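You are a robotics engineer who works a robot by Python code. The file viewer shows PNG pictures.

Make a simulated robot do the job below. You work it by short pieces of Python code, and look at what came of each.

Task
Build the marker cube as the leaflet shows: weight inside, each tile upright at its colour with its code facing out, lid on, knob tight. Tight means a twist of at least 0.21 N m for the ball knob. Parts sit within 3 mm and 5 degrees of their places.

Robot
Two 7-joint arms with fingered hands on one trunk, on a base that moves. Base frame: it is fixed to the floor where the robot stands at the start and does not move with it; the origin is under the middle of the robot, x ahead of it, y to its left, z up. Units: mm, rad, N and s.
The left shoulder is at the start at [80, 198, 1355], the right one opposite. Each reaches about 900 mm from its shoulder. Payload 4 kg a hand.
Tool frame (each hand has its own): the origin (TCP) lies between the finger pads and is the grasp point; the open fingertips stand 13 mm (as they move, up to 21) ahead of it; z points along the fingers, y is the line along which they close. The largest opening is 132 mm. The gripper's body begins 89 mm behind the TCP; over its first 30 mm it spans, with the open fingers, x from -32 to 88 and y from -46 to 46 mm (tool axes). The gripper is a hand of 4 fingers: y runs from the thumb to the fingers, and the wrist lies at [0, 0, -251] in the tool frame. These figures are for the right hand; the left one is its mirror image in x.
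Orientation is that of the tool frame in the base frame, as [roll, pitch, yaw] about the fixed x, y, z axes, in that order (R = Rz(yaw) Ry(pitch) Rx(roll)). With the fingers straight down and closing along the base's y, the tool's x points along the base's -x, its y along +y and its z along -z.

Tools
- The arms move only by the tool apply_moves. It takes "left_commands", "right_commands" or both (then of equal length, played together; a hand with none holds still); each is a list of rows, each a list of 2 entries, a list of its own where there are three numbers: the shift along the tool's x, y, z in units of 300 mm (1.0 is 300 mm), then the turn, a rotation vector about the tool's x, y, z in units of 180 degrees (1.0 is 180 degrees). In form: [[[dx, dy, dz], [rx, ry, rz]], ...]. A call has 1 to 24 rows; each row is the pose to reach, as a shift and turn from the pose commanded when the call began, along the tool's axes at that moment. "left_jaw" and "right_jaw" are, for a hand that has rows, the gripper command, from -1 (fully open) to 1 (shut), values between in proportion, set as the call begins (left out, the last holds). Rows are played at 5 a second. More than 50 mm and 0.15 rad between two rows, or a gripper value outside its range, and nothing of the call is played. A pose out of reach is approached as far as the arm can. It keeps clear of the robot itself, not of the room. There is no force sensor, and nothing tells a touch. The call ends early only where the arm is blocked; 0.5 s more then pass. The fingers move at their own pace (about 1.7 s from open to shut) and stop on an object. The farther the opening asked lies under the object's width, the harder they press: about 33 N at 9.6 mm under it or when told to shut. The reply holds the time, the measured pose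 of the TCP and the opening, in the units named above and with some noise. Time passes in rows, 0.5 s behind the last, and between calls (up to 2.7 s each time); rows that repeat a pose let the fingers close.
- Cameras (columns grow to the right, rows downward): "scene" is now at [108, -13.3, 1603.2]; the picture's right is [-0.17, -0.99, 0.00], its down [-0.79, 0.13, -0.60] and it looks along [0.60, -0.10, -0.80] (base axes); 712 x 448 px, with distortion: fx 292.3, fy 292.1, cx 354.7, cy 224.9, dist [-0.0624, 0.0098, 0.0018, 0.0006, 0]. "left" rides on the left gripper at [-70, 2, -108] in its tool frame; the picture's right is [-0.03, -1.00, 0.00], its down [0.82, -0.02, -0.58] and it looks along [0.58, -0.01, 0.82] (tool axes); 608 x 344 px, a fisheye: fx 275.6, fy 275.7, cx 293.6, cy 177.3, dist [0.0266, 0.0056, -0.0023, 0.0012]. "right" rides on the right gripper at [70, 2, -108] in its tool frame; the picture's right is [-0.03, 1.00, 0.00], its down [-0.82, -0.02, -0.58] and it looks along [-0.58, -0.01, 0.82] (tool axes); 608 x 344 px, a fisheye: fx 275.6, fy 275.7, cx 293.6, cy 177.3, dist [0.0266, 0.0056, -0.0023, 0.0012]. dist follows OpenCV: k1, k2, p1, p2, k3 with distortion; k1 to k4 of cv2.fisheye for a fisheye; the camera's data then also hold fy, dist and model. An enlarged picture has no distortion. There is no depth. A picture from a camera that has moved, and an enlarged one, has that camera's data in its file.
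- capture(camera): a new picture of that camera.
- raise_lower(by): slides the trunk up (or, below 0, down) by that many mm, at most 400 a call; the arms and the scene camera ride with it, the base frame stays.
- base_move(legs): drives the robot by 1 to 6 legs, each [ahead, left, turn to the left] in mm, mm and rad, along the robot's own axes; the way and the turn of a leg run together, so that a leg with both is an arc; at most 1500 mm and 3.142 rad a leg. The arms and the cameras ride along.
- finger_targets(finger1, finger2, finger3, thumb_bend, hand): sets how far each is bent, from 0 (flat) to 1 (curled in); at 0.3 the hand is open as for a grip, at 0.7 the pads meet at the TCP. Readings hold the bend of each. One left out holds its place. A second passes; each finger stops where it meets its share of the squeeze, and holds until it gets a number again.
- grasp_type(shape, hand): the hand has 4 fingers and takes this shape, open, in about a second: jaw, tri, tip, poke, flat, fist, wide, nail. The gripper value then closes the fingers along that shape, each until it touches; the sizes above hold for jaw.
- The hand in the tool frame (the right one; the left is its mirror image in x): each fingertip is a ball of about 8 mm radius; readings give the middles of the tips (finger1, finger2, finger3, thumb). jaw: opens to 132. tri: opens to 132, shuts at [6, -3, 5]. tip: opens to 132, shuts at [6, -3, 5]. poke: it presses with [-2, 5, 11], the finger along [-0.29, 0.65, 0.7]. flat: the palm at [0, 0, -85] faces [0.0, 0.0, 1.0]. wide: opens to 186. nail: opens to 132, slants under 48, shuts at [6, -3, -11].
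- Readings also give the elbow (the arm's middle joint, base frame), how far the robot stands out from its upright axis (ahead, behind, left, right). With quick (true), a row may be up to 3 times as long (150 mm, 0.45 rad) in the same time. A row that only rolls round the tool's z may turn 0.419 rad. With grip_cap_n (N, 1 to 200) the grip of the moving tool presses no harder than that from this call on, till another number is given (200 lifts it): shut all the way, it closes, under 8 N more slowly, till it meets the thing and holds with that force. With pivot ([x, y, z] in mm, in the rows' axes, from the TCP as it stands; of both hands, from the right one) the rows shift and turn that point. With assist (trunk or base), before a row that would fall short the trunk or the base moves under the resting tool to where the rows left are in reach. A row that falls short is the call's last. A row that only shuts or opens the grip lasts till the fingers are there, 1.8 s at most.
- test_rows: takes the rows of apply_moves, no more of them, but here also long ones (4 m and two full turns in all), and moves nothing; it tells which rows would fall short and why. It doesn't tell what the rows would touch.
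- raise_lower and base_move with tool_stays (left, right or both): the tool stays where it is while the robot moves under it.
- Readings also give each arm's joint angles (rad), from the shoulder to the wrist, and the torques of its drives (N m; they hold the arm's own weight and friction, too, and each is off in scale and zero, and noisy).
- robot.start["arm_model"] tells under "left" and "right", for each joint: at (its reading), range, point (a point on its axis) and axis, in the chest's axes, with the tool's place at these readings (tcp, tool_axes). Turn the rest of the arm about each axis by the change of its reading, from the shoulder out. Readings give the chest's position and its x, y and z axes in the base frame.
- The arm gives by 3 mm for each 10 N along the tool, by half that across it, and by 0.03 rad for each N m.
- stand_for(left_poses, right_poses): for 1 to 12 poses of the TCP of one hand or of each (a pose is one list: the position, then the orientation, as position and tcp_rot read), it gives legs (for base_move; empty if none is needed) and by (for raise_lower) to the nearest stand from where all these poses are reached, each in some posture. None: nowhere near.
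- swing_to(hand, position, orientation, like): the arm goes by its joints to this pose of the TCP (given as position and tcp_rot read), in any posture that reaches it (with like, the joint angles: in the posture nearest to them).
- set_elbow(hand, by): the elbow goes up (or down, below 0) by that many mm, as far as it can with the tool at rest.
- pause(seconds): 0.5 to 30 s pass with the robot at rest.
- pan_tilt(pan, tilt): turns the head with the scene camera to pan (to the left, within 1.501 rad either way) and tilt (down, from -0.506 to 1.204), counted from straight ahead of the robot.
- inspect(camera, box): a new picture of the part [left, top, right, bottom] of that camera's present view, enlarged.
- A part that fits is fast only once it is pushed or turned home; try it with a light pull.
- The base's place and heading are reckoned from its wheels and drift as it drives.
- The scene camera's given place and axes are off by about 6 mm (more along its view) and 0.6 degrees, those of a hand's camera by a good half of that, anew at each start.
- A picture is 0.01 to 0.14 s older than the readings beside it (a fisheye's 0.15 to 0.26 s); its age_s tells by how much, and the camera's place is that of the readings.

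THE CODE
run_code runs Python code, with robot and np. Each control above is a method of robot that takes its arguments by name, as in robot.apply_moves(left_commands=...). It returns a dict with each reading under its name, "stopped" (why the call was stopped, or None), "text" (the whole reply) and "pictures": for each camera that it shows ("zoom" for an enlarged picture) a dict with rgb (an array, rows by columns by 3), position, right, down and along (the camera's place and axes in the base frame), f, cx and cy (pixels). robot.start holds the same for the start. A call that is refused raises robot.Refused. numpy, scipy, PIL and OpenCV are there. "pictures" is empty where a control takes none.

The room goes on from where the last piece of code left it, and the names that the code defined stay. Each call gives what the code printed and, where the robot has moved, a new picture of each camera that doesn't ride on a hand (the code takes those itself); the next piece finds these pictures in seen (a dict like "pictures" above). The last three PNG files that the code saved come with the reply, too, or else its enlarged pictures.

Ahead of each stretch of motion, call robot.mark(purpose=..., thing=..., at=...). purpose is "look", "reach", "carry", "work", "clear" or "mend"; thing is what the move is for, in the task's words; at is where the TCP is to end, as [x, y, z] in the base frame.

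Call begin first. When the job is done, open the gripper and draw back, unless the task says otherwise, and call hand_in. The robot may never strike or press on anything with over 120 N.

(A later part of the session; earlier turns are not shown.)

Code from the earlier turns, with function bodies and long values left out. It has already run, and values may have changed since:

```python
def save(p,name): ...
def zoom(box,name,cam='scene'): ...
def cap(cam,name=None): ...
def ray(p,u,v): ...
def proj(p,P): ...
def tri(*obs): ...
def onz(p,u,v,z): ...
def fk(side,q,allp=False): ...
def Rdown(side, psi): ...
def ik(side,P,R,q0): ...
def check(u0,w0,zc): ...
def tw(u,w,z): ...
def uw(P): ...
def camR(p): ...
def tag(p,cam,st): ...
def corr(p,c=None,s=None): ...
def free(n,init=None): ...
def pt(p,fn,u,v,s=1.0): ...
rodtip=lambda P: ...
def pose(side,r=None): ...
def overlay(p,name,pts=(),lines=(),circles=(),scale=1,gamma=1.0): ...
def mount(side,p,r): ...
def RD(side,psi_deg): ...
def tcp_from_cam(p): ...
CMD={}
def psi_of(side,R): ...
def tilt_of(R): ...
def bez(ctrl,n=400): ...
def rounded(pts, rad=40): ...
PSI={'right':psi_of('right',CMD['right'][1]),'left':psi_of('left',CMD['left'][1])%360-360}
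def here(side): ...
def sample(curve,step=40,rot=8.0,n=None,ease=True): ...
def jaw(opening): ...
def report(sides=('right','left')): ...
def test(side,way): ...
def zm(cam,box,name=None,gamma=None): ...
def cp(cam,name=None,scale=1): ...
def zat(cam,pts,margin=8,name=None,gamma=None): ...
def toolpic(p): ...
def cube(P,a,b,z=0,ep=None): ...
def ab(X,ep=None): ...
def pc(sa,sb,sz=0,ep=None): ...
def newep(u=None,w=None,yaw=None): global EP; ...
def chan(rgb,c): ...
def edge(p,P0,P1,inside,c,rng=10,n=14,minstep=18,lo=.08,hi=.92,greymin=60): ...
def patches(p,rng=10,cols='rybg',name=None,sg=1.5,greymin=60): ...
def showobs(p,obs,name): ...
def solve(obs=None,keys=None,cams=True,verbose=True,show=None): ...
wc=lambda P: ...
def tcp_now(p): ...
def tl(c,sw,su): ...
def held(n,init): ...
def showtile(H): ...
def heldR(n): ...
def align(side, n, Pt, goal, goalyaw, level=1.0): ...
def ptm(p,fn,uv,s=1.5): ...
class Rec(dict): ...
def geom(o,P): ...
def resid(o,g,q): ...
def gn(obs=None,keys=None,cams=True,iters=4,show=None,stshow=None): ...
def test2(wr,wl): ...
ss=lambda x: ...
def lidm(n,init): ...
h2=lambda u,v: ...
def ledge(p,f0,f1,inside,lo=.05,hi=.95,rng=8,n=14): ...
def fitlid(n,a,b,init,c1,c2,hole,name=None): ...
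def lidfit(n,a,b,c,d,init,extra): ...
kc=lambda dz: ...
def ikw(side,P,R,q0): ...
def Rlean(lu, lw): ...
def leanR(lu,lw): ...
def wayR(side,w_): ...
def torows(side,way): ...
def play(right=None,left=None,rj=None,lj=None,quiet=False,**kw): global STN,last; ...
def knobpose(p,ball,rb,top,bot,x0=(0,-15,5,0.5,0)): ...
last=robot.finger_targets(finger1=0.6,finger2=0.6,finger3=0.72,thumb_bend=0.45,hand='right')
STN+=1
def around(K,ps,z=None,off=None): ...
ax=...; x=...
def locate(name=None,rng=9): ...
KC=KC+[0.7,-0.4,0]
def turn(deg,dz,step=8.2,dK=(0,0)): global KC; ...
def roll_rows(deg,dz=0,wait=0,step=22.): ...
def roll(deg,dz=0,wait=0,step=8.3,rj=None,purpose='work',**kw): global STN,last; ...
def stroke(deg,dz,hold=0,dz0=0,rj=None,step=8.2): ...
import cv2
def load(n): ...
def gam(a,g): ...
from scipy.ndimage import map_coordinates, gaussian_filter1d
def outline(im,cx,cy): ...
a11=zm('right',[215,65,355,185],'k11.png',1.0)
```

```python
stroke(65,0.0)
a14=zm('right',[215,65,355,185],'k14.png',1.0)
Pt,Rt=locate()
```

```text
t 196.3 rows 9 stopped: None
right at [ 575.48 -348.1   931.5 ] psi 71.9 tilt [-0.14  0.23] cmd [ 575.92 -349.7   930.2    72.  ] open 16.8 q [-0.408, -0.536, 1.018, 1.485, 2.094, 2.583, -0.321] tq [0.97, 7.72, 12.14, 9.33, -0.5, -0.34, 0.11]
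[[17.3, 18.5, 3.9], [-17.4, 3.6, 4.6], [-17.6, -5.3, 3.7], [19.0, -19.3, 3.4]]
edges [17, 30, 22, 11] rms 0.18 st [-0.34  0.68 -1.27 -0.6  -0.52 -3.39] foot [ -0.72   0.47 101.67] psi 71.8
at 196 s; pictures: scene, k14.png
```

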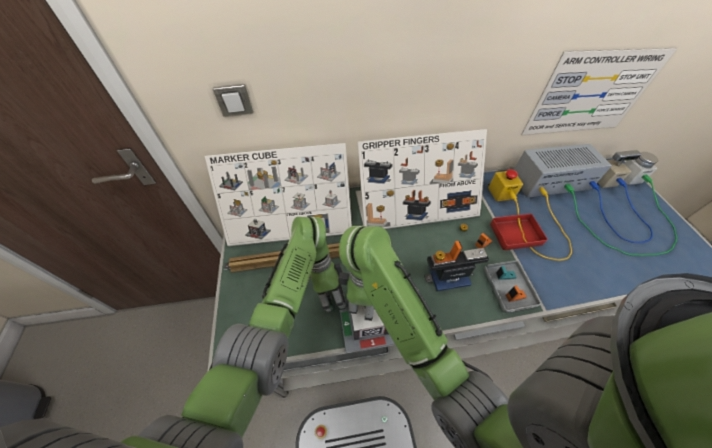

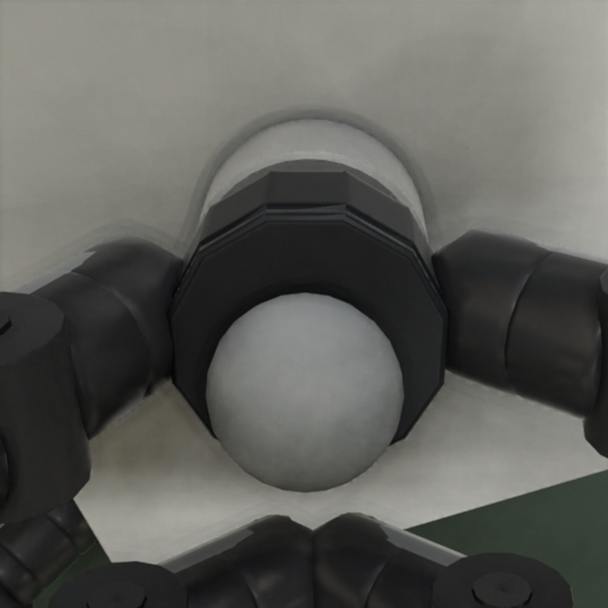

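```python
stroke(65,0.5)
a15=zm('right',[215,65,355,185],'k15.png',1.0)
Pt,Rt=locate()
```

```text
t 198.7 rows 9 stopped: None
right at [ 584.67 -363.48  930.5 ] psi 6.9 tilt [-0.02  0.2 ] cmd [ 587.71 -364.99  929.7     7.  ] open 16.8 q [-0.353, -0.387, 0.785, 1.634, 1.946, 2.754, 0.611] tq [1.51, 7.54, 11.26, 8.87, -1.13, -0.85, 0.11]
[[17.3, 18.5, 3.9], [-17.4, 3.6, 4.6], [-17.6, -5.3, 3.7], [18.7, -18.7, 3.7]]
edges [14, 22, 30, 21] rms 0.25 st [-0.4   0.22 -1.47  0.39  0.06 -1.45] foot [ -0.41   1.09 101.41] psi 6.9
at 199 s; pictures: scene, k15.png
```

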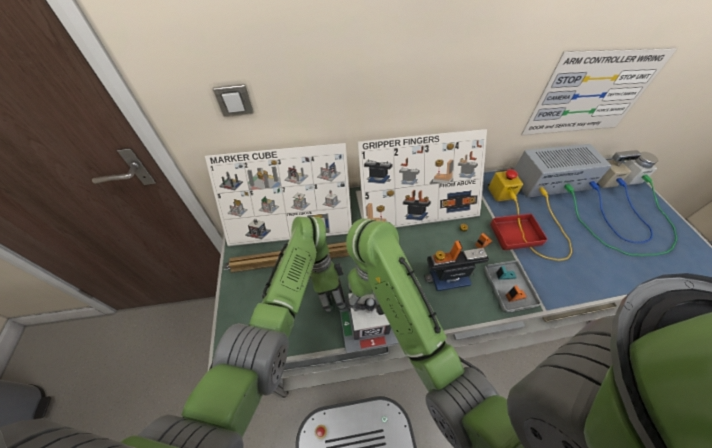

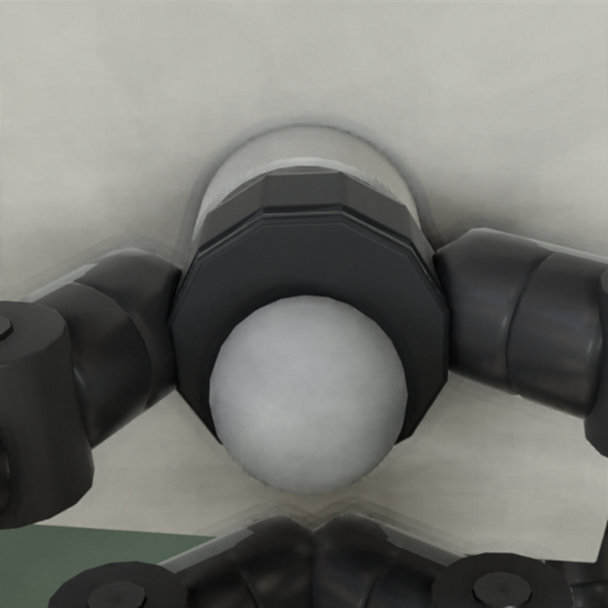

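```python
KOFF=np.array([16.2,0.4,0.])
print(around(KC,7.,929.7))
stroke(65,0.2)
a16=zm('right',[215,65,355,185],'k16.png',1.0)
Pt,Rt=locate()
```

```text
[ 585.94 -365.02  929.7     7.  ]
t 200.8 rows 9 stopped: None
right at [ 577.65 -379.84  931.4 ] psi -58.6 tilt [ 0.34 -0.06] cmd [ 578.06 -380.55  929.5   -58.  ] open 16.8 q [-0.316, -0.365, 0.661, 1.773, 1.831, 2.875, 1.604] tq [0.67, 6.08, 9.18, 8.61, -0.48, -0.01, 0.07]
[[17.3, 18.5, 3.9], [-17.4, 3.6, 4.6], [-17.6, -5.3, 3.7], [16.6, -18.9, 4.3]]
edges [15, 9, 29, 30] rms 0.10 st [-0.21 -1.3  -0.73 -0.19  0.08 24.95] foot [ -1.39   0.57 101.36] psi -57.1
at 201 s; pictures: scene, k16.png
```

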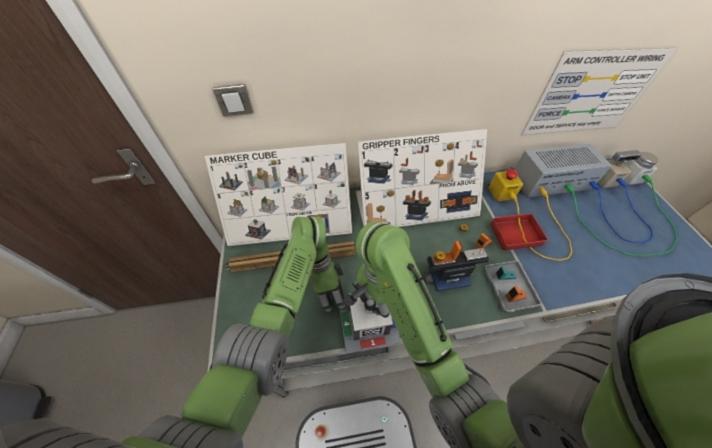

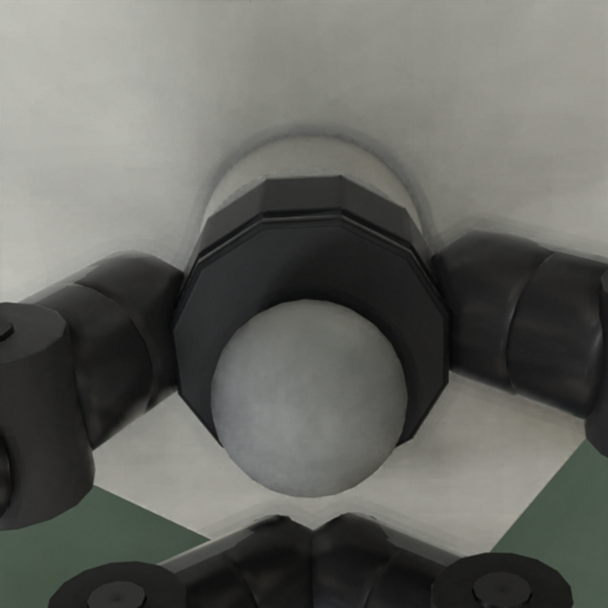

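```python
from scipy.optimize import least_squares
def ballfit(im,c0):
    g=cv2.GaussianBlur(im.astype(np.float32).mean(2),(0,0),.8); cx,cy=c0
    f,px,py=a11['f'],a11['cx'],a11['cy']
    for it in range(2):
        an=np.radians(np.r_[np.arange(-190,10.1,1.)]); an2=np.radians(np.arange(45,136,1.)); pts=[];wt=[]
        rs=np.arange(90,108,.1)
        for a_ in np.r_[an,an2]:
            p=map_coordinates(g,[cy+rs*np.sin(a_),cx+rs*np.cos(a_)],order=1)
            d=np.gradient(p); d=-d if a_<np.radians(20) else np.abs(d)
            j=np.argmax(d); lo,hi=max(0,j-15),min(len(d),j+16); w_=np.clip(d[lo:hi],0,None)**2
            r_=(rs[lo:hi]*w_).sum()/w_.sum(); pts.append([cx+r_*np.cos(a_),cy+r_*np.sin(a_)]); wt.append(min(1,d[j]/.6))
        pts=np.array(pts); wt=np.array(wt)
        D=np.c_[(pts[:,0]-px)/f,(pts[:,1]-py)/f,np.ones(len(pts))]; D/=np.linalg.norm(D,axis=1)[:,None]
        def res(p):
            c=np.array([p[0],p[1],1]); c/=np.linalg.norm(c); return wt*(np.arccos(D@c)-p[2])*f
        s=least_squares(res,[(cx-px)/f,(cy-py)/f,.088],loss='soft_l1',f_scale=.3)
        cx,cy=px+f*s.x[0],py+f*s.x[1]
    c=np.array([s.x[0],s.x[1],1]); c/=np.linalg.norm(c)
    return c,s.x[2],(cx,cy)
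C0=[(308,364),(308,372),(313,389),(317,385),(313,382),(314,382),(312,374),(309,374),(311,381),(313,382),(314,379),(312,377),(313,367),(300,397),(305,392),(308,394),(309,398)]
FZ=[105,105.93,103.97,104.17,103.65,103.62,103.32,102.57,102.4,102.59,102.69,102.64,104.18,101.44,101.67,101.41,101.36]
TU=[320,320,440,530,620,629,629,629,734,809,884,954,954,1019,1084,1149,1214]
Pq,Rq=tcp_from_cam(a11); q=corr(a11,s=np.zeros(6)); Rc=Rq.T@np.c_[q['right'],q['down'],q['along']]; pc_=Rq.T@(q['position']-Pq)
RB=8.5
for i in range(17):
    c,al,cc=ballfit(load(f'k{i}.png'),C0[i]); Bt=pc_+Rc@c*RB/np.sin(al)
    print(i,TU[i],np.round(cc,1),'%.2f'%(al*1110.5),np.round(Bt,2),'z rel %.2f'%(FZ[i]-Bt[2]))
```

```text
0 320 [308.5 366.1] 96.72 [ 24.21   0.74 -20.73] z rel 125.73
1 320 [307.9 373.7] 95.70 [ 23.16   0.61 -20.1 ] z rel 126.03
2 440 [312.7 390.9] 96.89 [ 22.37   1.04 -21.85] z rel 125.82
3 530 [316.6 387. ] 96.77 [ 22.6    1.38 -21.58] z rel 125.75
4 620 [313.6 383.9] 97.01 [ 22.96   1.14 -21.67] z rel 125.32
5 629 [313.3 383.3] 97.08 [ 23.03   1.12 -21.71] z rel 125.33
6 629 [312.  375.9] 97.74 [ 23.9    1.05 -22.01] z rel 125.33
7 629 [308.9 376.3] 98.47 [ 24.21   0.81 -22.67] z rel 125.24
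8 734 [310.9 382.7] 97.98 [ 23.5    0.95 -22.48] z rel 124.88
9 809 [312.4 383.2] 97.47 [ 23.23   1.05 -22.05] z rel 124.64
10 884 [313.7 380.7] 97.53 [ 23.44   1.17 -22.  ] z rel 124.69
11 954 [312.2 378.9] 97.38 [ 23.52   1.04 -21.8 ] z rel 124.44
12 954 [313.1 368.4] 96.31 [ 23.82   1.11 -20.44] z rel 124.62
13 1019 [299.7 397.8] 97.67 [ 22.27  -0.07 -22.85] z rel 124.29
14 1084 [304.6 393.4] 97.59 [ 22.54   0.36 -22.59] z rel 124.26
15 1149 [308.  395.5] 97.44 [ 22.3    0.64 -22.53] z rel 123.94
16 1214 [308.8 399.4] 97.18 [ 21.88   0.69 -22.46] z rel 123.82
at 201 s; pictures: none, as the robot has not moved
```

```python
def knobz(name,c0):
    c,al,cc=ballfit(load(name),c0); Bt=pc_+Rc@c*RB/np.sin(al)
    Pt,Rt=locate(); fz=ab(Pt+Rt@(x[:3]-ax*3.3))[2]
    print('ball',np.round(cc,1),np.round(Bt,2),'foot est %.2f'%(fz-Bt[2]-20.9))
stroke(70,0.2)
a17=zm('right',[215,65,355,185],'k17.png',1.0)
knobz('k17.png',(308,397))
```

```text
t 203.2 rows 10 stopped: None
right at [ 558.83 -378.45  930.1 ] psi -128.0 tilt [ 0.23 -0.32] cmd [ 559.52 -379.12  929.3  -128.  ] open 16.6 q [-0.344, -0.429, 0.677, 1.819, 1.822, 2.878, 2.838] tq [0.04, 3.51, 7.5, 7.77, 0.47, 0.54, 0.07]
[[17.3, 18.5, 3.9], [-17.4, 3.6, 4.6], [-17.6, -5.3, 3.7], [18.3, -18.7, 3.5]]
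edges [30, 11, 10, 30] rms 0.09 st [ 0.21 -0.01 -0.46 -0.05 -0.08 -3.59] foot [  0.93   0.17 100.77] psi -128.1
ball [309.8 394.8] [ 22.48   0.81 -22.76] foot est 102.63
at 203 s; pictures: scene, k17.png
```

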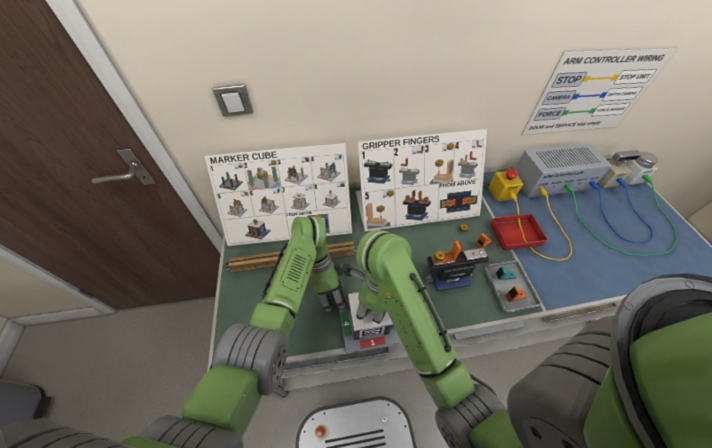

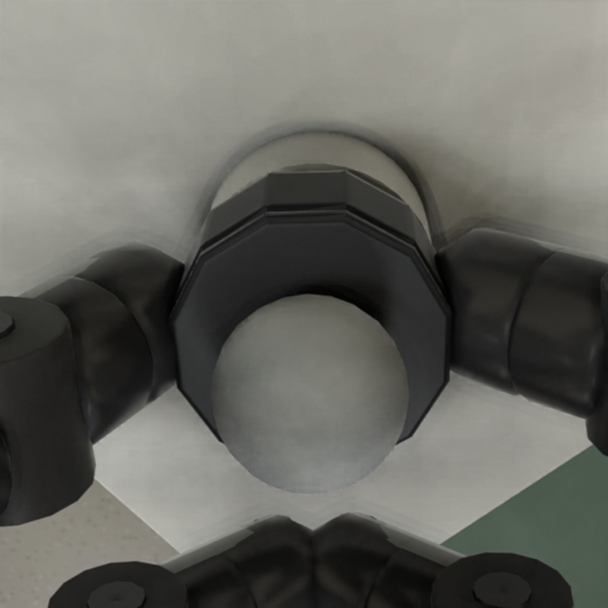

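```python
r=roll(-330,-0.4,3,step=16.5,rj=jaw(42),purpose='reach')
a18=zm('right',[215,65,355,185],'k18.png',1.0)
knobz('k18.png',(310,388))
```

```text
t 209.5 rows 24 stopped None
right at [ 553.18 -372.32  930.3 ] psi -157.9 tilt [-0.09  0.06] cmd [ 554.64 -372.3   929.7   202.  ] open 43.0 q [-0.367, -0.918, 1.475, 1.251, 2.32, 2.274, -2.409] tq [-0.3, 3.18, 11.01, 7.71, -0.1, -0.04, 0.1]
[[18.1, 28.4, 5.2], [-18.0, 28.8, 5.0], [-18.0, -28.6, 5.0], [17.8, -28.9, 5.0]]
edges [30, 15, 23, 25] rms 0.14 st [  1.    -1.03  -0.93  -0.16  -0.29 -11.46] foot [  1.45  -0.49 102.03] psi -158.5
ball [307.3 394.8] [ 21.94   0.54 -21.72] foot est 102.85
at 209 s; pictures: scene, k18.png
```

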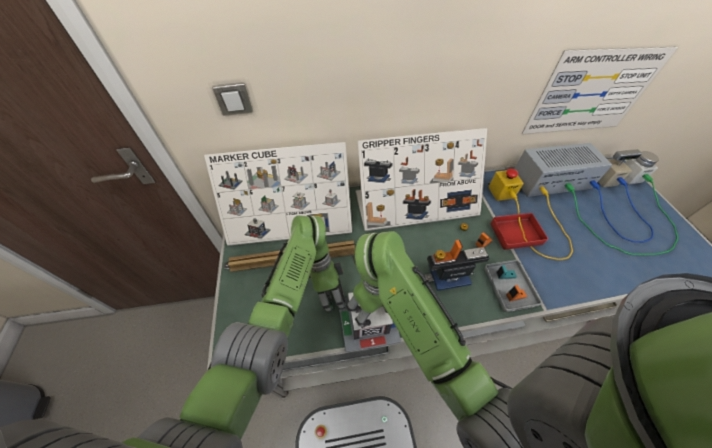

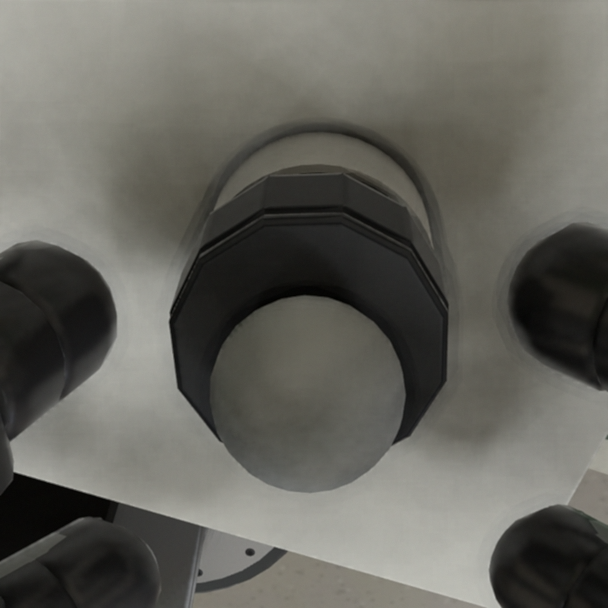

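```python
KOFF=np.array([17.96,0.58,0.])
tgt=around(KC,PSI['right'],here('right')[2]+0.3)
robot.mark(purpose='reach',thing='ball knob',at=[float(v) for v in tw(*tgt[:3])])
play(right=[tgt],rj=jaw(32))
stroke(45,0.1,hold=3,rj=1.0)
a19=zm('right',[215,65,355,185],'k19.png',1.0)
knobz('k19.png',(308,378))
```

```text
t 210.1 rows 1 stopped: None
right at [ 551.12 -372.21  930.9 ] psi -158.0 tilt [-0.19  0.02] cmd [ 552.94 -372.79  930.    202.  ] open 33.5 q [-0.367, -0.929, 1.477, 1.262, 2.316, 2.279, -2.409] tq [0.33, 3.66, 10.4, 7.55, -0.14, 0.05, 0.12]
t 212.4 rows 10 stopped: None
right at [ 551.98 -357.51  929.4 ] psi 157.1 tilt [0.03 0.21] cmd [ 553.51 -359.05  929.9   157.  ] open 17.8 q [-0.408, -0.815, 1.326, 1.356, 2.255, 2.372, -1.648] tq [1.12, 4.24, 11.16, 8.85, -0.72, -0.28, 0.19]
[[17.7, 19.6, 2.8], [-17.6, 3.8, 4.2], [-18.2, -5.1, 3.4], [18.6, -18.5, 3.9]]
edges [30, 24, 10, 18] rms 0.11 st [-0.22  0.35 -0.45 -0.07  0.1  28.  ] foot [ -0.05   1.61 100.73] psi 158.8
ball [302.5 383.8] [ 23.57   0.24 -22.78] foot est 102.61
at 212 s; pictures: scene, k19.png
```

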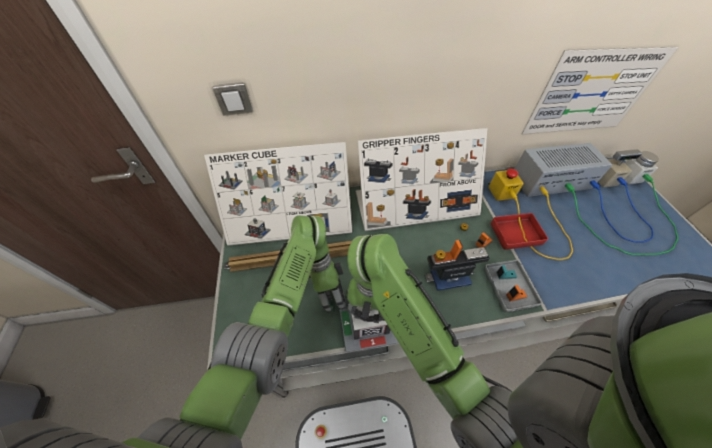

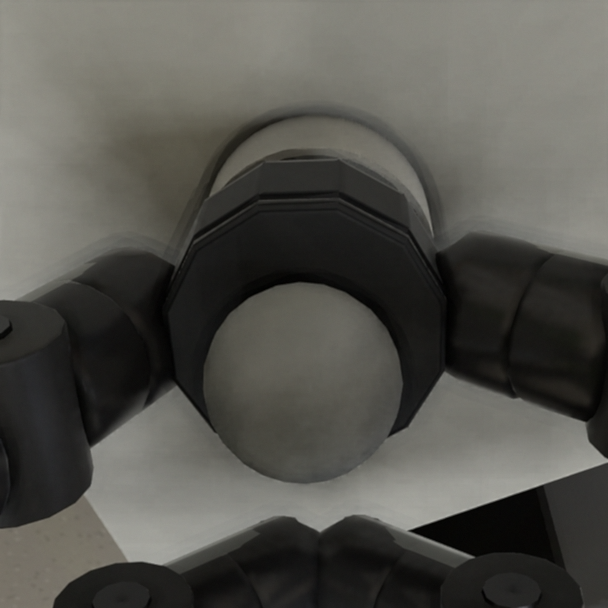

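```python
stroke(40,0.1)
a20=zm('right',[215,65,355,185],'k20.png',1.0)
knobz('k20.png',(304,384))
```

```text
t 214.0 rows 6 stopped: None
right at [ 560.39 -347.85  930.2 ] psi 117.0 tilt [-0.13  0.06] cmd [ 562.18 -350.33  929.8   117.  ] open 17.8 q [-0.426, -0.686, 1.197, 1.403, 2.178, 2.473, -1.004] tq [0.95, 5.86, 11.8, 8.67, -0.55, -0.46, 0.07]
[[17.2, 19.8, 3.7], [-17.6, 3.8, 4.2], [-18.2, -5.1, 3.4], [17.1, -18.4, 4.1]]
edges [30, 30, 18, 7] rms 0.18 st [ 0.12 -0.38  0.56 -0.48 -0.03  6.3 ] foot [ -0.19   0.88 100.85] psi 117.3
ball [307.1 386. ] [ 23.31   0.62 -22.71] foot est 102.66
at 214 s; pictures: scene, k20.png
```

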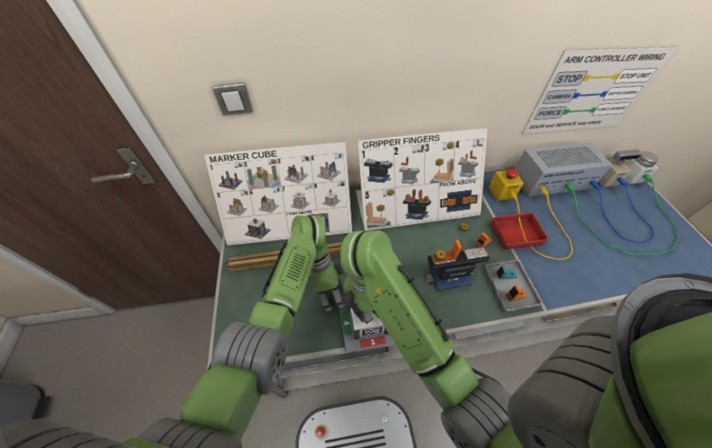

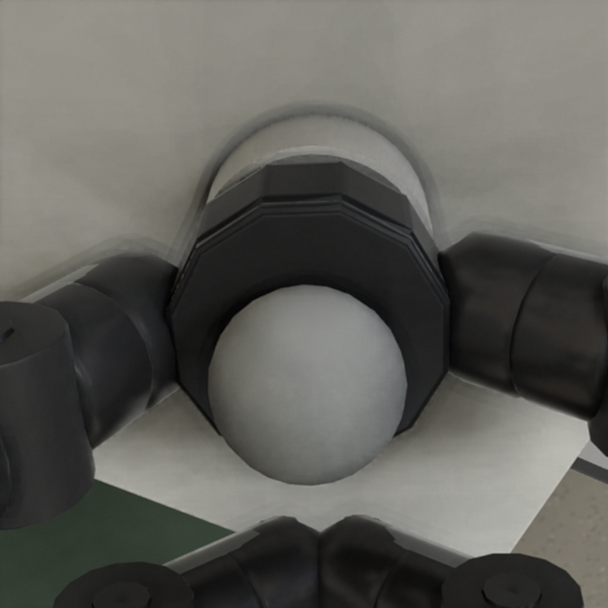

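```python
stroke(50,0.3)
a21=zm('right',[215,65,355,185],'k21.png',1.0)
knobz('k21.png',(308,385))
```

```text
t 215.7 rows 7 stopped: None
right at [ 576.45 -347.67  930.9 ] psi 67.0 tilt [-0.03  0.32] cmd [ 577.36 -350.29  929.5    67.  ] open 17.8 q [-0.405, -0.534, 1.023, 1.485, 2.087, 2.594, -0.246] tq [1.35, 6.01, 10.88, 8.45, -0.75, -0.23, 0.13]
[[17.2, 19.8, 3.7], [-17.6, 3.8, 4.2], [-18.2, -5.1, 3.4], [17.5, -19.3, 4.0]]
edges [18, 30, 24, 10] rms 0.11 st [ 1.62 -0.01 -0.6  -0.3  -0.31 29.9 ] foot [  1.92   0.49 100.72] psi 68.8
ball [309.1 382.4] [ 23.63   0.8  -22.66] foot est 102.48
at 216 s; pictures: scene, k21.png
```

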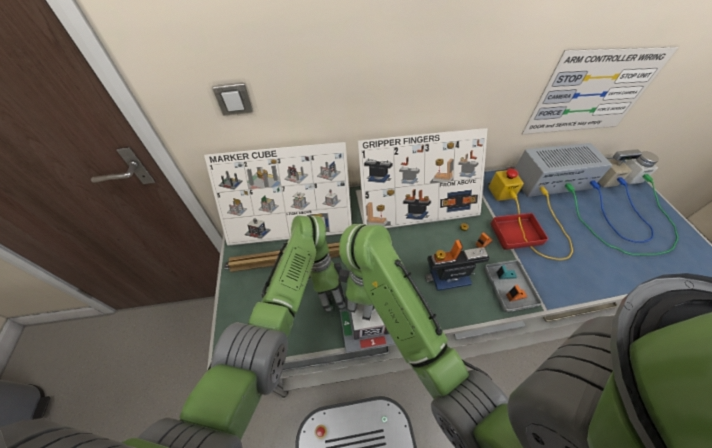

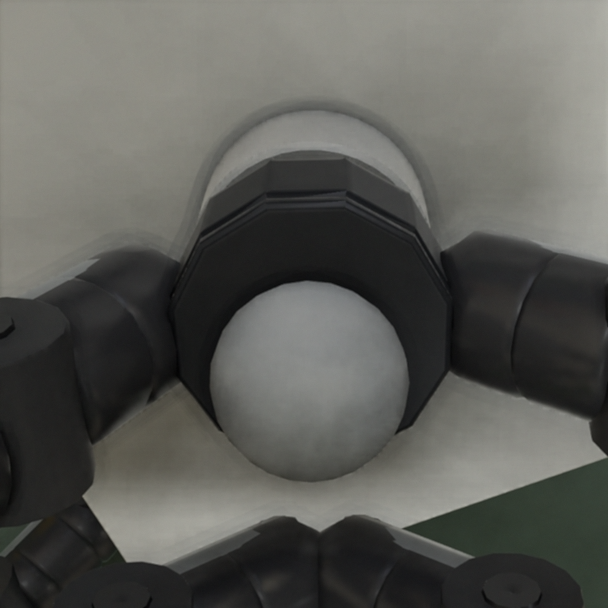

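```python
stroke(50,0.1,dK=None) if False else stroke(50,0.1)
a22=zm('right',[215,65,355,185],'k22.png',1.0)
knobz('k22.png',(310,383))
```

```text
t 217.4 rows 7 stopped: None
right at [ 586.91 -360.62  929.7 ] psi 17.1 tilt [0.36 0.01] cmd [ 587.16 -361.9   929.4    17.  ] open 17.0 q [-0.365, -0.454, 0.902, 1.552, 2.035, 2.648, 0.534] tq [0.72, 4.41, 10.12, 8.25, -0.5, 0.32, 0.14]
[[17.2, 19.8, 3.7], [-17.6, 3.8, 4.2], [-18.2, -5.1, 3.4], [18.3, -18.4, 4.2]]
edges [6, 26, 30, 20] rms 0.15 st [ 1.99 -1.69 -0.83 -0.23  0.41 22.49] foot [  1.51  -0.77 100.97] psi 18.6
ball [311.  379.8] [ 23.6    0.95 -22.14] foot est 102.20
at 217 s; pictures: scene, k22.png
```

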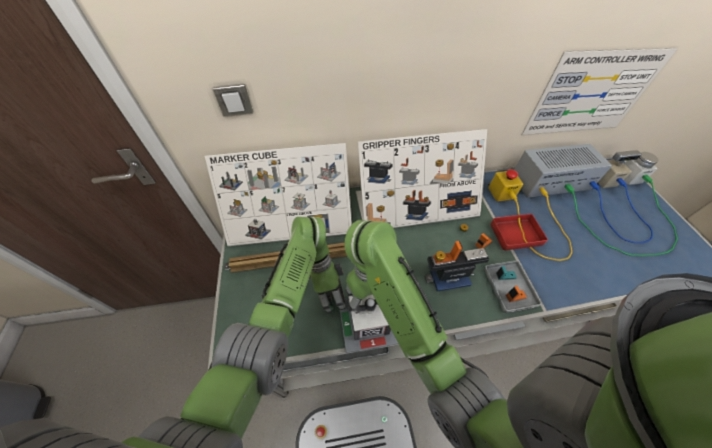

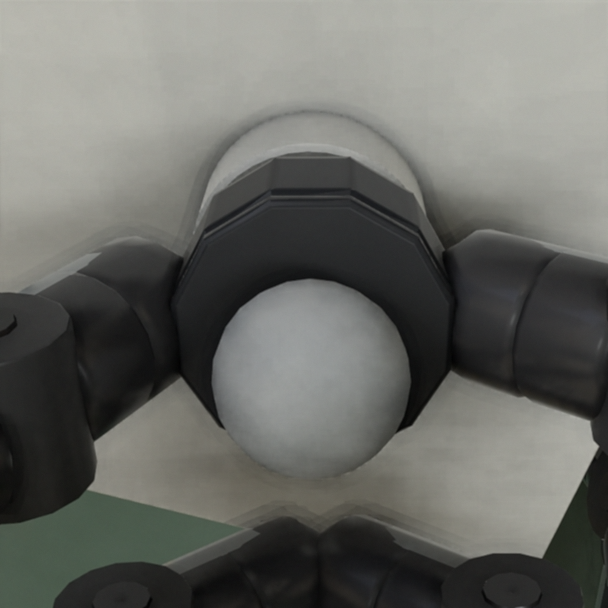

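```python
stroke(35,0.1)
a23=zm('right',[215,65,355,185],'k23.png',1.0)
knobz('k23.png',(311,380))
```

```text
t 219.0 rows 6 stopped: None
right at [ 587.26 -371.4   929.5 ] psi -17.9 tilt [0.19 0.03] cmd [ 586.71 -372.7   929.3   -18.  ] open 16.9 q [-0.33, -0.398, 0.778, 1.656, 1.944, 2.752, 1.025] tq [0.06, 6.2, 9.58, 8.36, -0.21, 0.15, 0.1]
[[18.0, 20.2, 3.7], [-17.6, 3.8, 4.2], [-18.2, -5.1, 3.4], [18.7, -18.3, 4.0]]
edges [8, 19, 30, 24] rms 0.16 st [ 0.27  0.01 -1.16 -0.39  0.6  16.66] foot [  0.95  -1.11 100.8 ] psi -17.0
ball [313.2 377.6] [ 23.93   1.17 -22.37] foot est 102.27
at 219 s; pictures: scene, k23.png
```

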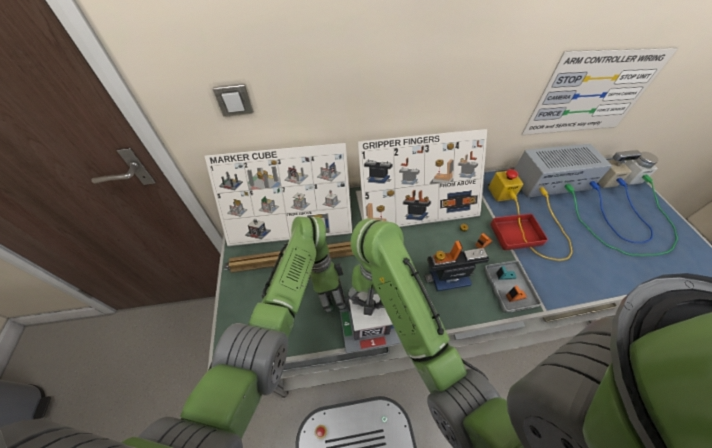

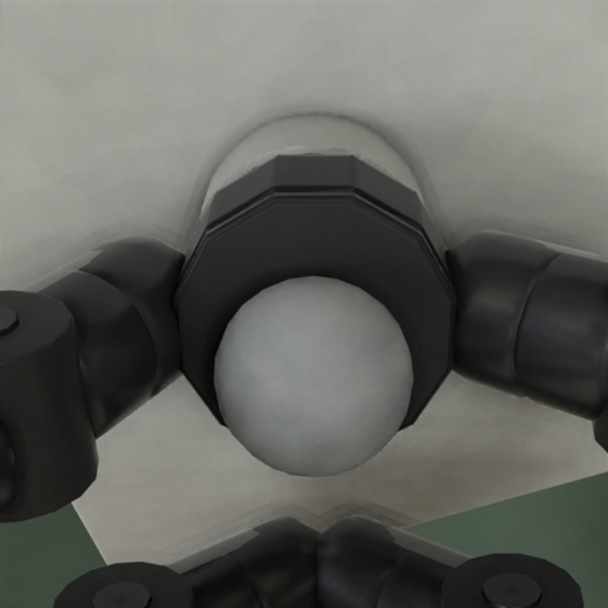

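```python
stroke(40,0.1)
a24=zm('right',[215,65,355,185],'k24.png',1.0)
knobz('k24.png',(313,378))
```

```text
t 220.8 rows 6 stopped: None
right at [ 578.9  -380.86  930.7 ] psi -58.4 tilt [-0.15 -0.16] cmd [ 578.84 -382.14  929.2   -58.  ] open 16.9 q [-0.311, -0.374, 0.689, 1.747, 1.829, 2.875, 1.595] tq [0.08, 5.79, 9.34, 8.51, 0.09, 0.23, 0.01]
[[18.4, 19.1, 3.9], [-17.6, 3.8, 4.2], [-18.2, -5.1, 3.4], [18.2, -18.8, 4.3]]
edges [17, 8, 30, 30] rms 0.19 st [ 0.62 -1.06 -1.17 -0.3   0.12 -5.38] foot [  1.18  -0.41 100.77] psi -58.6
ball [310.2 379.1] [ 23.75   0.9  -22.31] foot est 102.18
at 221 s; pictures: scene, k24.png
```

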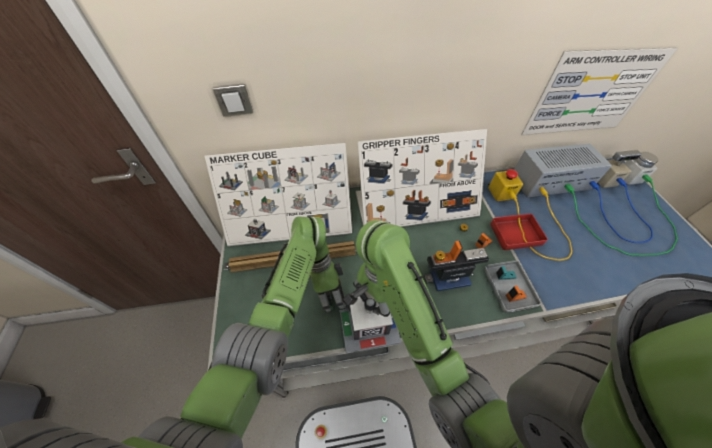

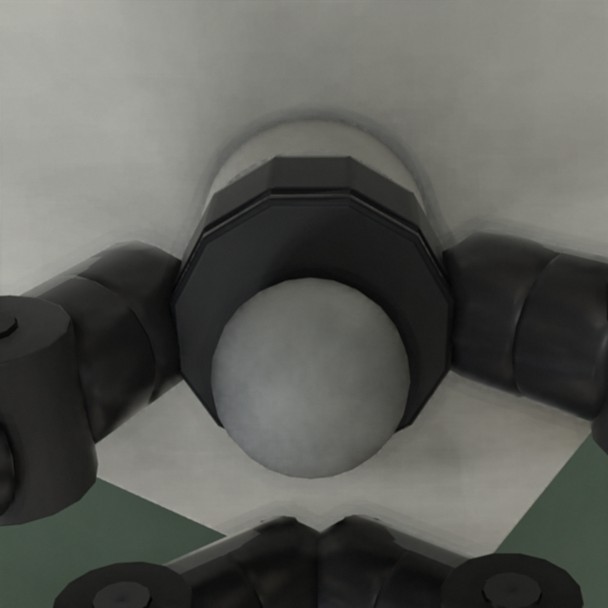

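```python
for i,dg in enumerate((35,35)):
    stroke(dg,0.1)
    if last['right_joint torques'][6]>0.24 or last['stopped']: break
a25=zm('right',[215,65,355,185],'k25.png',1.0)
knobz('k25.png',(310,379))
```

```text
t 222.6 rows 6 stopped: None
right at [ 568.27 -384.49  929.2 ] psi -93.0 tilt [ 0.08 -0.29] cmd [ 568.29 -384.5   929.1   -93.  ] open 17.0 q [-0.318, -0.412, 0.689, 1.787, 1.827, 2.873, 2.204] tq [0.6, 5.47, 9.24, 8.66, 0.05, 0.18, 0.12]
[[18.4, 19.1, 3.9], [-17.6, 3.8, 4.2], [-18.2, -5.1, 3.4], [18.2, -18.8, 4.3]]
t 224.1 rows 6 stopped: None
right at [ 557.58 -380.47  931.5 ] psi -127.9 tilt [ 0.05 -0.18] cmd [ 558.3  -380.39  929.   -128.  ] open 16.9 q [-0.339, -0.44, 0.691, 1.813, 1.827, 2.876, 2.834] tq [0.51, 4.35, 8.55, 8.48, 0.01, 0.34, 0.24]
[[18.4, 19.1, 3.9], [-17.6, 3.8, 4.2], [-18.2, -5.1, 3.4], [18.2, -18.8, 4.3]]
edges [30, 11, 15, 30] rms 0.10 st [-0.76 -0.77 -1.08  0.06  0.2  12.56] foot [ -1.07  -0.2  100.73] psi -127.2
ball [310.6 377.1] [ 23.89   0.93 -22.2 ] foot est 102.02
at 224 s; pictures: scene, k25.png
```

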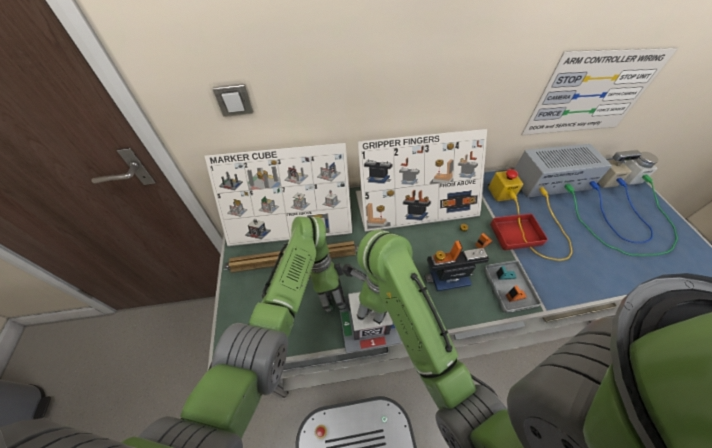

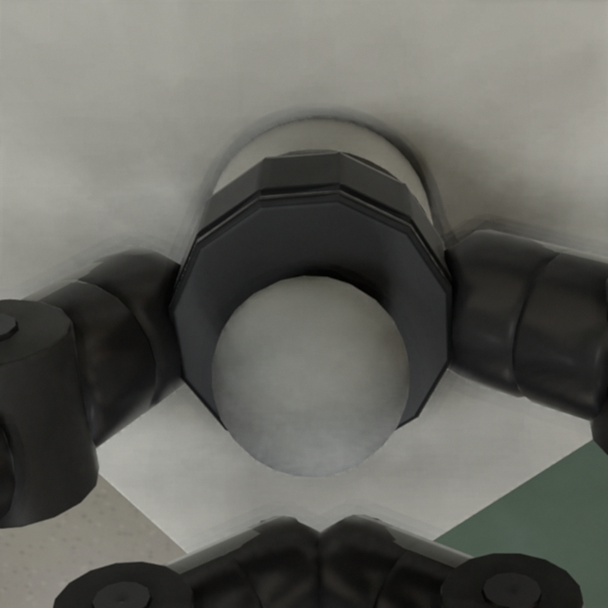

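```python
r=roll(-125,0,3,step=8.3,rj=jaw(38),purpose='reach')
a26=zm('right',[215,65,355,185],'k26.png',1.0)
knobz('k26.png',(310,379))
print(last['left_position'],last['left_joint torques'])
```

```text
t 229.4 rows 19 stopped None
right at [ 586.62 -368.37  930.2 ] psi -3.1 tilt [-0.12 -0.14] cmd [ 587.72 -368.12  929.     -3.  ] open 38.2 q [-0.34, -0.585, 1.129, 1.382, 2.154, 2.503, 0.984] tq [0.12, 5.54, 9.67, 8.22, -0.02, -0.02, 0.13]
[[18.1, 27.3, 4.8], [-17.6, 26.4, 5.0], [-17.6, -25.9, 5.3], [19.3, -27.1, 5.1]]
code149:12: RuntimeWarning: invalid value encountered in scalar divide
  r_=(rs[lo:hi]*w_).sum()/w_.sum(); pts.append([cx+r_*np.cos(a_),cy+r_*np.sin(a_)]); wt.append(min(1,d[j]/.6))
Traceback (most recent call last):
  File "code159", line 3, in <module>
    knobz('k26.png',(310,379))
    ~~~~~^^^^^^^^^^^^^^^^^^^^^
  File "code150", line 2, in knobz
    c,al,cc=ballfit(load(name),c0); Bt=pc_+Rc@c*RB/np.sin(al)
            ~~~~~~~^^^^^^^^^^^^^^^
  File "code149", line 17, in ballfit
    s=least_squares(res,[(cx-px)/f,(cy-py)/f,.088],loss='soft_l1',f_scale=.3)
ValueError: Residuals are not finite in the initial point.
at 229 s; pictures: scene, k26.png
```

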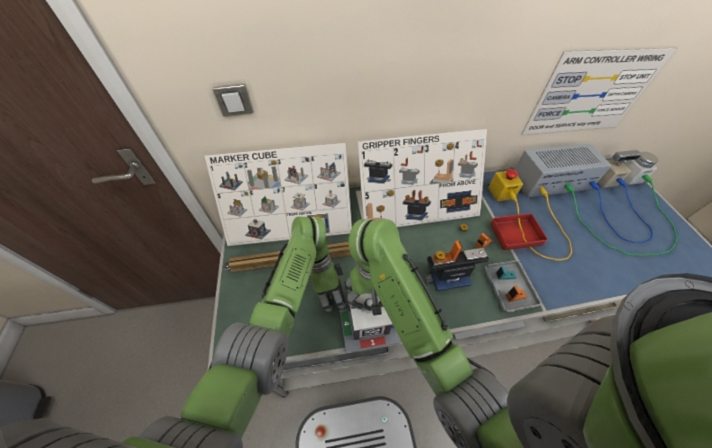

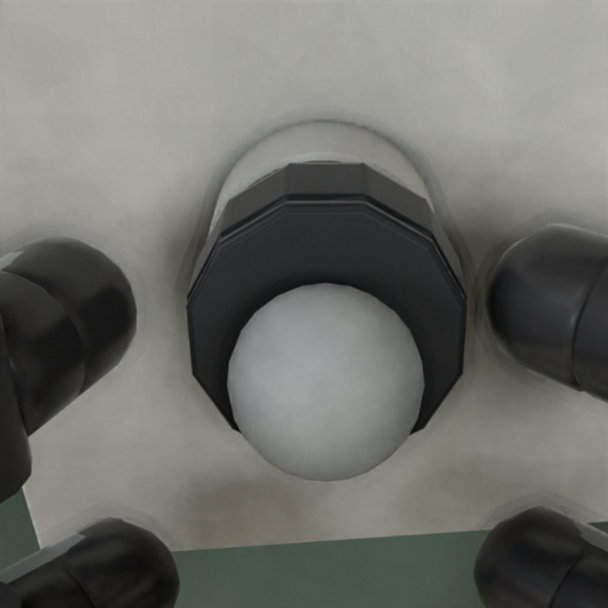

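```python
Rr=CMD['right'][1]; d_=uw(Rr@np.array([-0.5,1.0,0])); KC=KC+np.r_[d_[:2],0]; print(KC)
stroke(20,0.0,hold=4,rj=1.0)
a27=zm('right',[215,65,355,185],'k27.png',1.0)
locate(); print(last['left_position'],last['left_joint torques'])
```

```text
[ 570.36 -365.63    0.  ]
t 231.7 rows 8 stopped: None
right at [ 584.62 -372.15  930.1 ] psi -23.0 tilt [-0.19 -0.02] cmd [ 586.67 -373.18  929.    -23.  ] open 15.5 q [-0.328, -0.586, 1.11, 1.408, 2.149, 2.512, 1.312] tq [0.0, 5.73, 10.85, 8.77, -0.11, -0.24, 0.17]
[[18.2, 19.3, 4.2], [-17.7, 3.5, 4.3], [-17.9, -6.7, 3.2], [19.1, -17.8, 5.3]]
edges [10, 16, 30, 25] rms 0.14 st [ 1.55 -0.39 -0.76 -0.18  0.08 -4.59] foot [ -0.27   0.69 100.68] psi -23.1
[682.8, -85.1, 818.3] [0.06, 8.19, 7.18, 3.31, -0.66, -0.62, 0.02]
at 232 s; pictures: scene, k27.png
```

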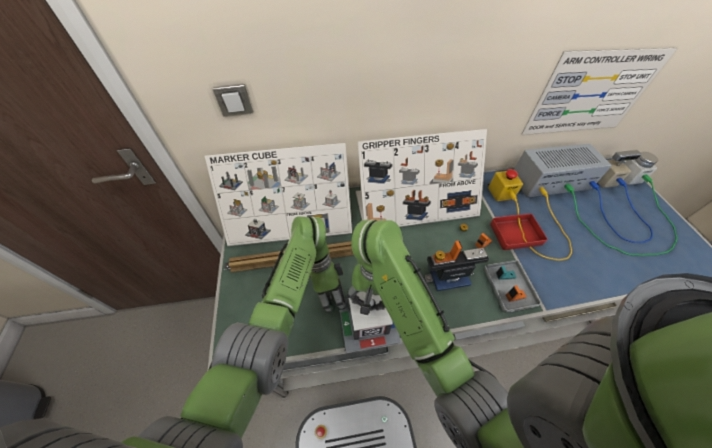

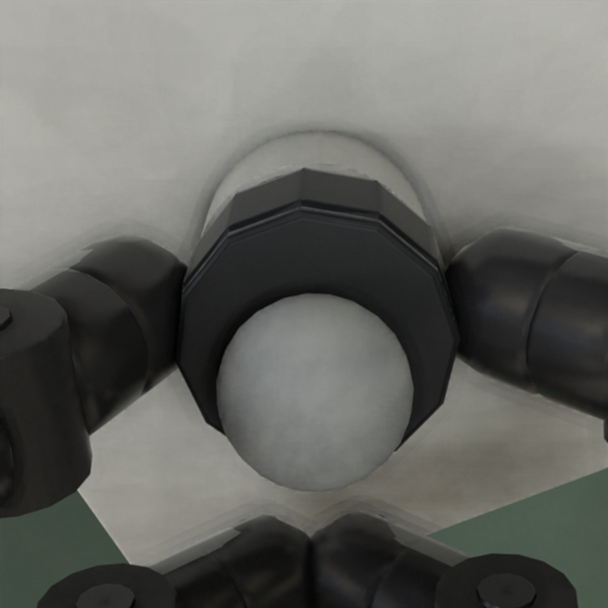

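```python
a28=zm('right',[215,65,355,185],'k28.png',1.0)
r=robot.capture(camera='right'); print({k:v for k,v in r.items() if k not in('pictures','text')})
print(last['right_bend'])
```

```text
{'stopped': None, 'taken': ''}
[0.63, 0.72, 0.71, 0.63]
at 232 s; pictures: k28.png
```

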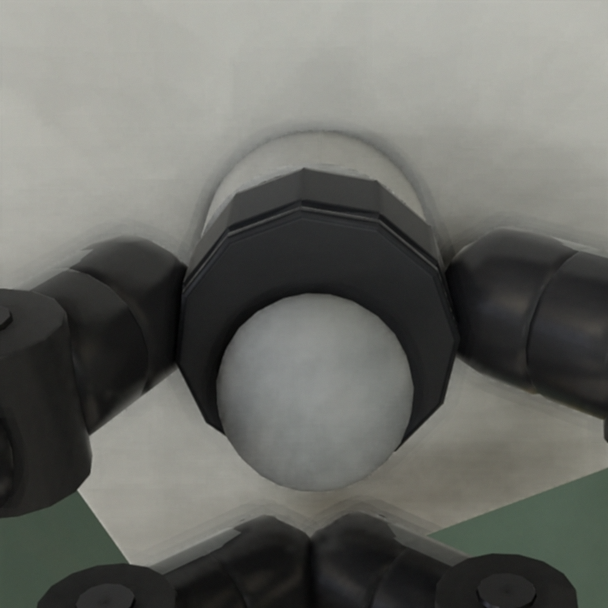

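```python
robot.mark(purpose='work',thing='ball knob',at=[float(v) for v in CMD['right'][0]])
last=robot.pause(seconds=1.0); STN+=1; report(['right']); print(last['right_fingertips'],last['right_bend'])
a29=zm('right',[215,65,355,185],'k29.png',1.0)
cp('right','full.png',2)
```

```text
right at [ 583.75 -372.93  929.4 ] psi -22.9 tilt [-0.32 -0.03] cmd [ 586.67 -373.18  929.    -23.  ] open 15.9 q [-0.328, -0.586, 1.108, 1.408, 2.15, 2.512, 1.309] tq [1.01, 7.61, 11.76, 9.31, -0.6, -0.81, 0.2]
[[18.2, 19.3, 4.2], [-17.7, 3.5, 4.3], [-17.9, -6.7, 3.2], [18.3, -18.8, 4.7]] [0.63, 0.72, 0.71, 0.63]
at 233 s; pictures: scene, k29.png, full.png
```

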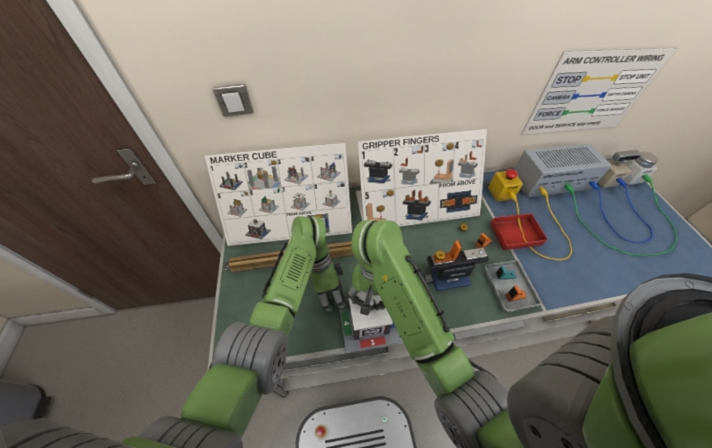

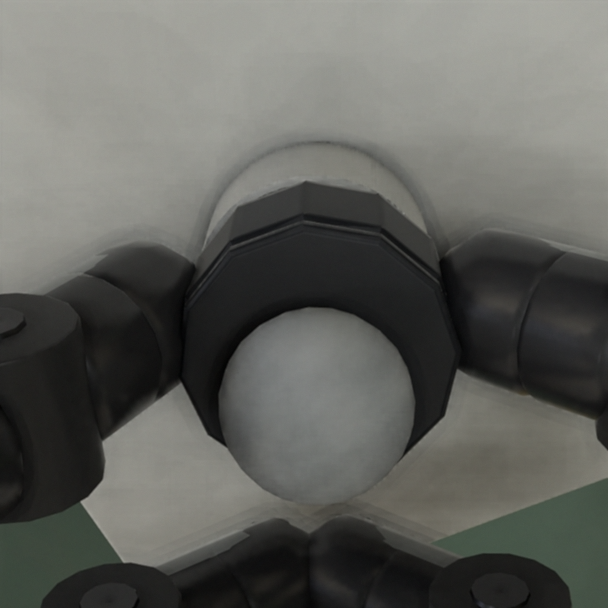

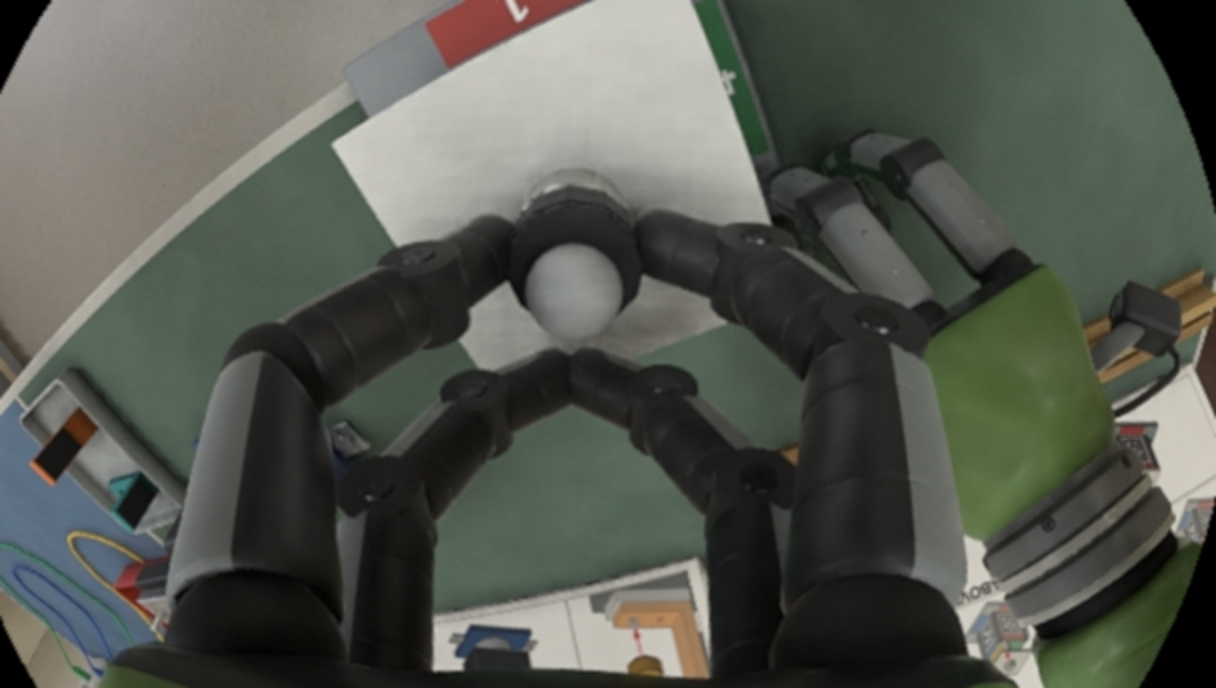

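```python
stroke(15,0.0,step=5)
a30=zm('right',[215,65,355,185],'k30.png',1.0)
locate(); print(last['left_position'],last['left_joint torques'])
```

```text
t 233.9 rows 4 stopped: None
right at [ 582.29 -375.62  930.  ] psi -37.7 tilt [-0.13  0.21] cmd [ 584.16 -377.14  929.    -38.  ] open 15.9 q [-0.318, -0.571, 1.058, 1.463, 2.122, 2.548, 1.529] tq [0.43, 7.98, 12.53, 9.97, -0.34, -0.28, 0.37]
[[18.2, 19.3, 4.2], [-17.7, 3.5, 4.3], [-17.9, -6.7, 3.2], [17.2, -17.6, 3.9]]
edges [10, 13, 30, 29] rms 0.15 st [ 0.23 -1.19 -0.78 -0.07  0.01 15.91] foot [ -1.5   -0.44 100.29] psi -36.8
[682.8, -85.1, 818.3] [0.37, 7.82, 7.87, 3.52, -0.74, -0.7, -0.04]
at 234 s; pictures: scene, k30.png
```

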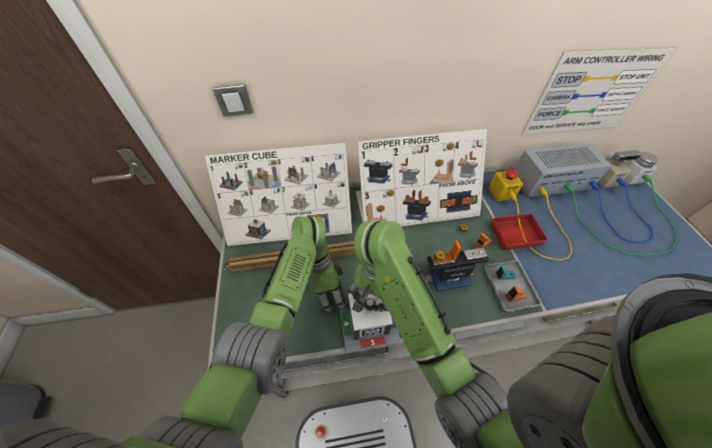

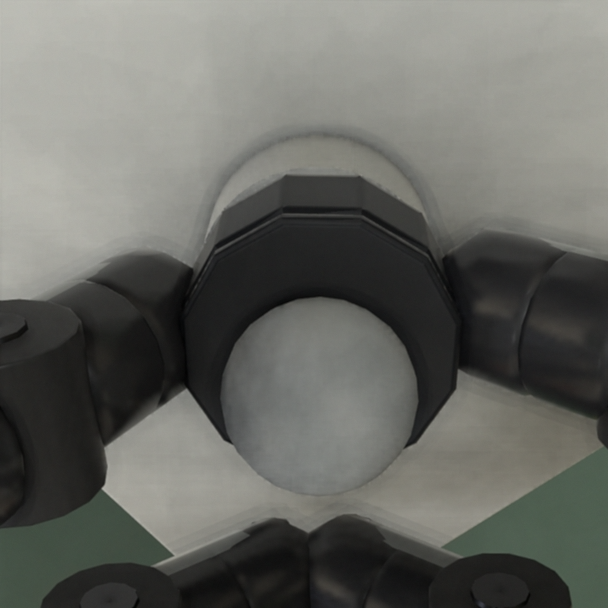

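```python
stroke(10,0.5,step=5)
a31=zm('right',[215,65,355,185],'k31.png',1.0)
locate(); print(last['left_position'],last['left_joint torques'])
```

```text
t 234.9 rows 3 stopped: None
right at [ 580.37 -378.8   929.5 ] psi -47.7 tilt [-0.17  0.23] cmd [ 581.95 -379.36  928.5   -48.  ] open 15.9 q [-0.311, -0.559, 1.018, 1.503, 2.105, 2.571, 1.679] tq [0.81, 7.83, 11.25, 9.01, -0.67, -0.42, 0.46]
[[18.2, 19.3, 4.2], [-17.7, 3.5, 4.3], [-17.9, -6.7, 3.2], [19.4, -17.7, 4.7]]
edges [12, 10, 30, 30] rms 0.13 st [ 0.07  1.01 -0.76  0.25  0.    1.6 ] foot [ -0.87   0.42 100.16] psi -47.4
[682.7, -85.1, 818.3] [0.32, 8.0, 7.4, 3.32, -0.74, -0.57, -0.04]
at 235 s; pictures: scene, k31.png
```

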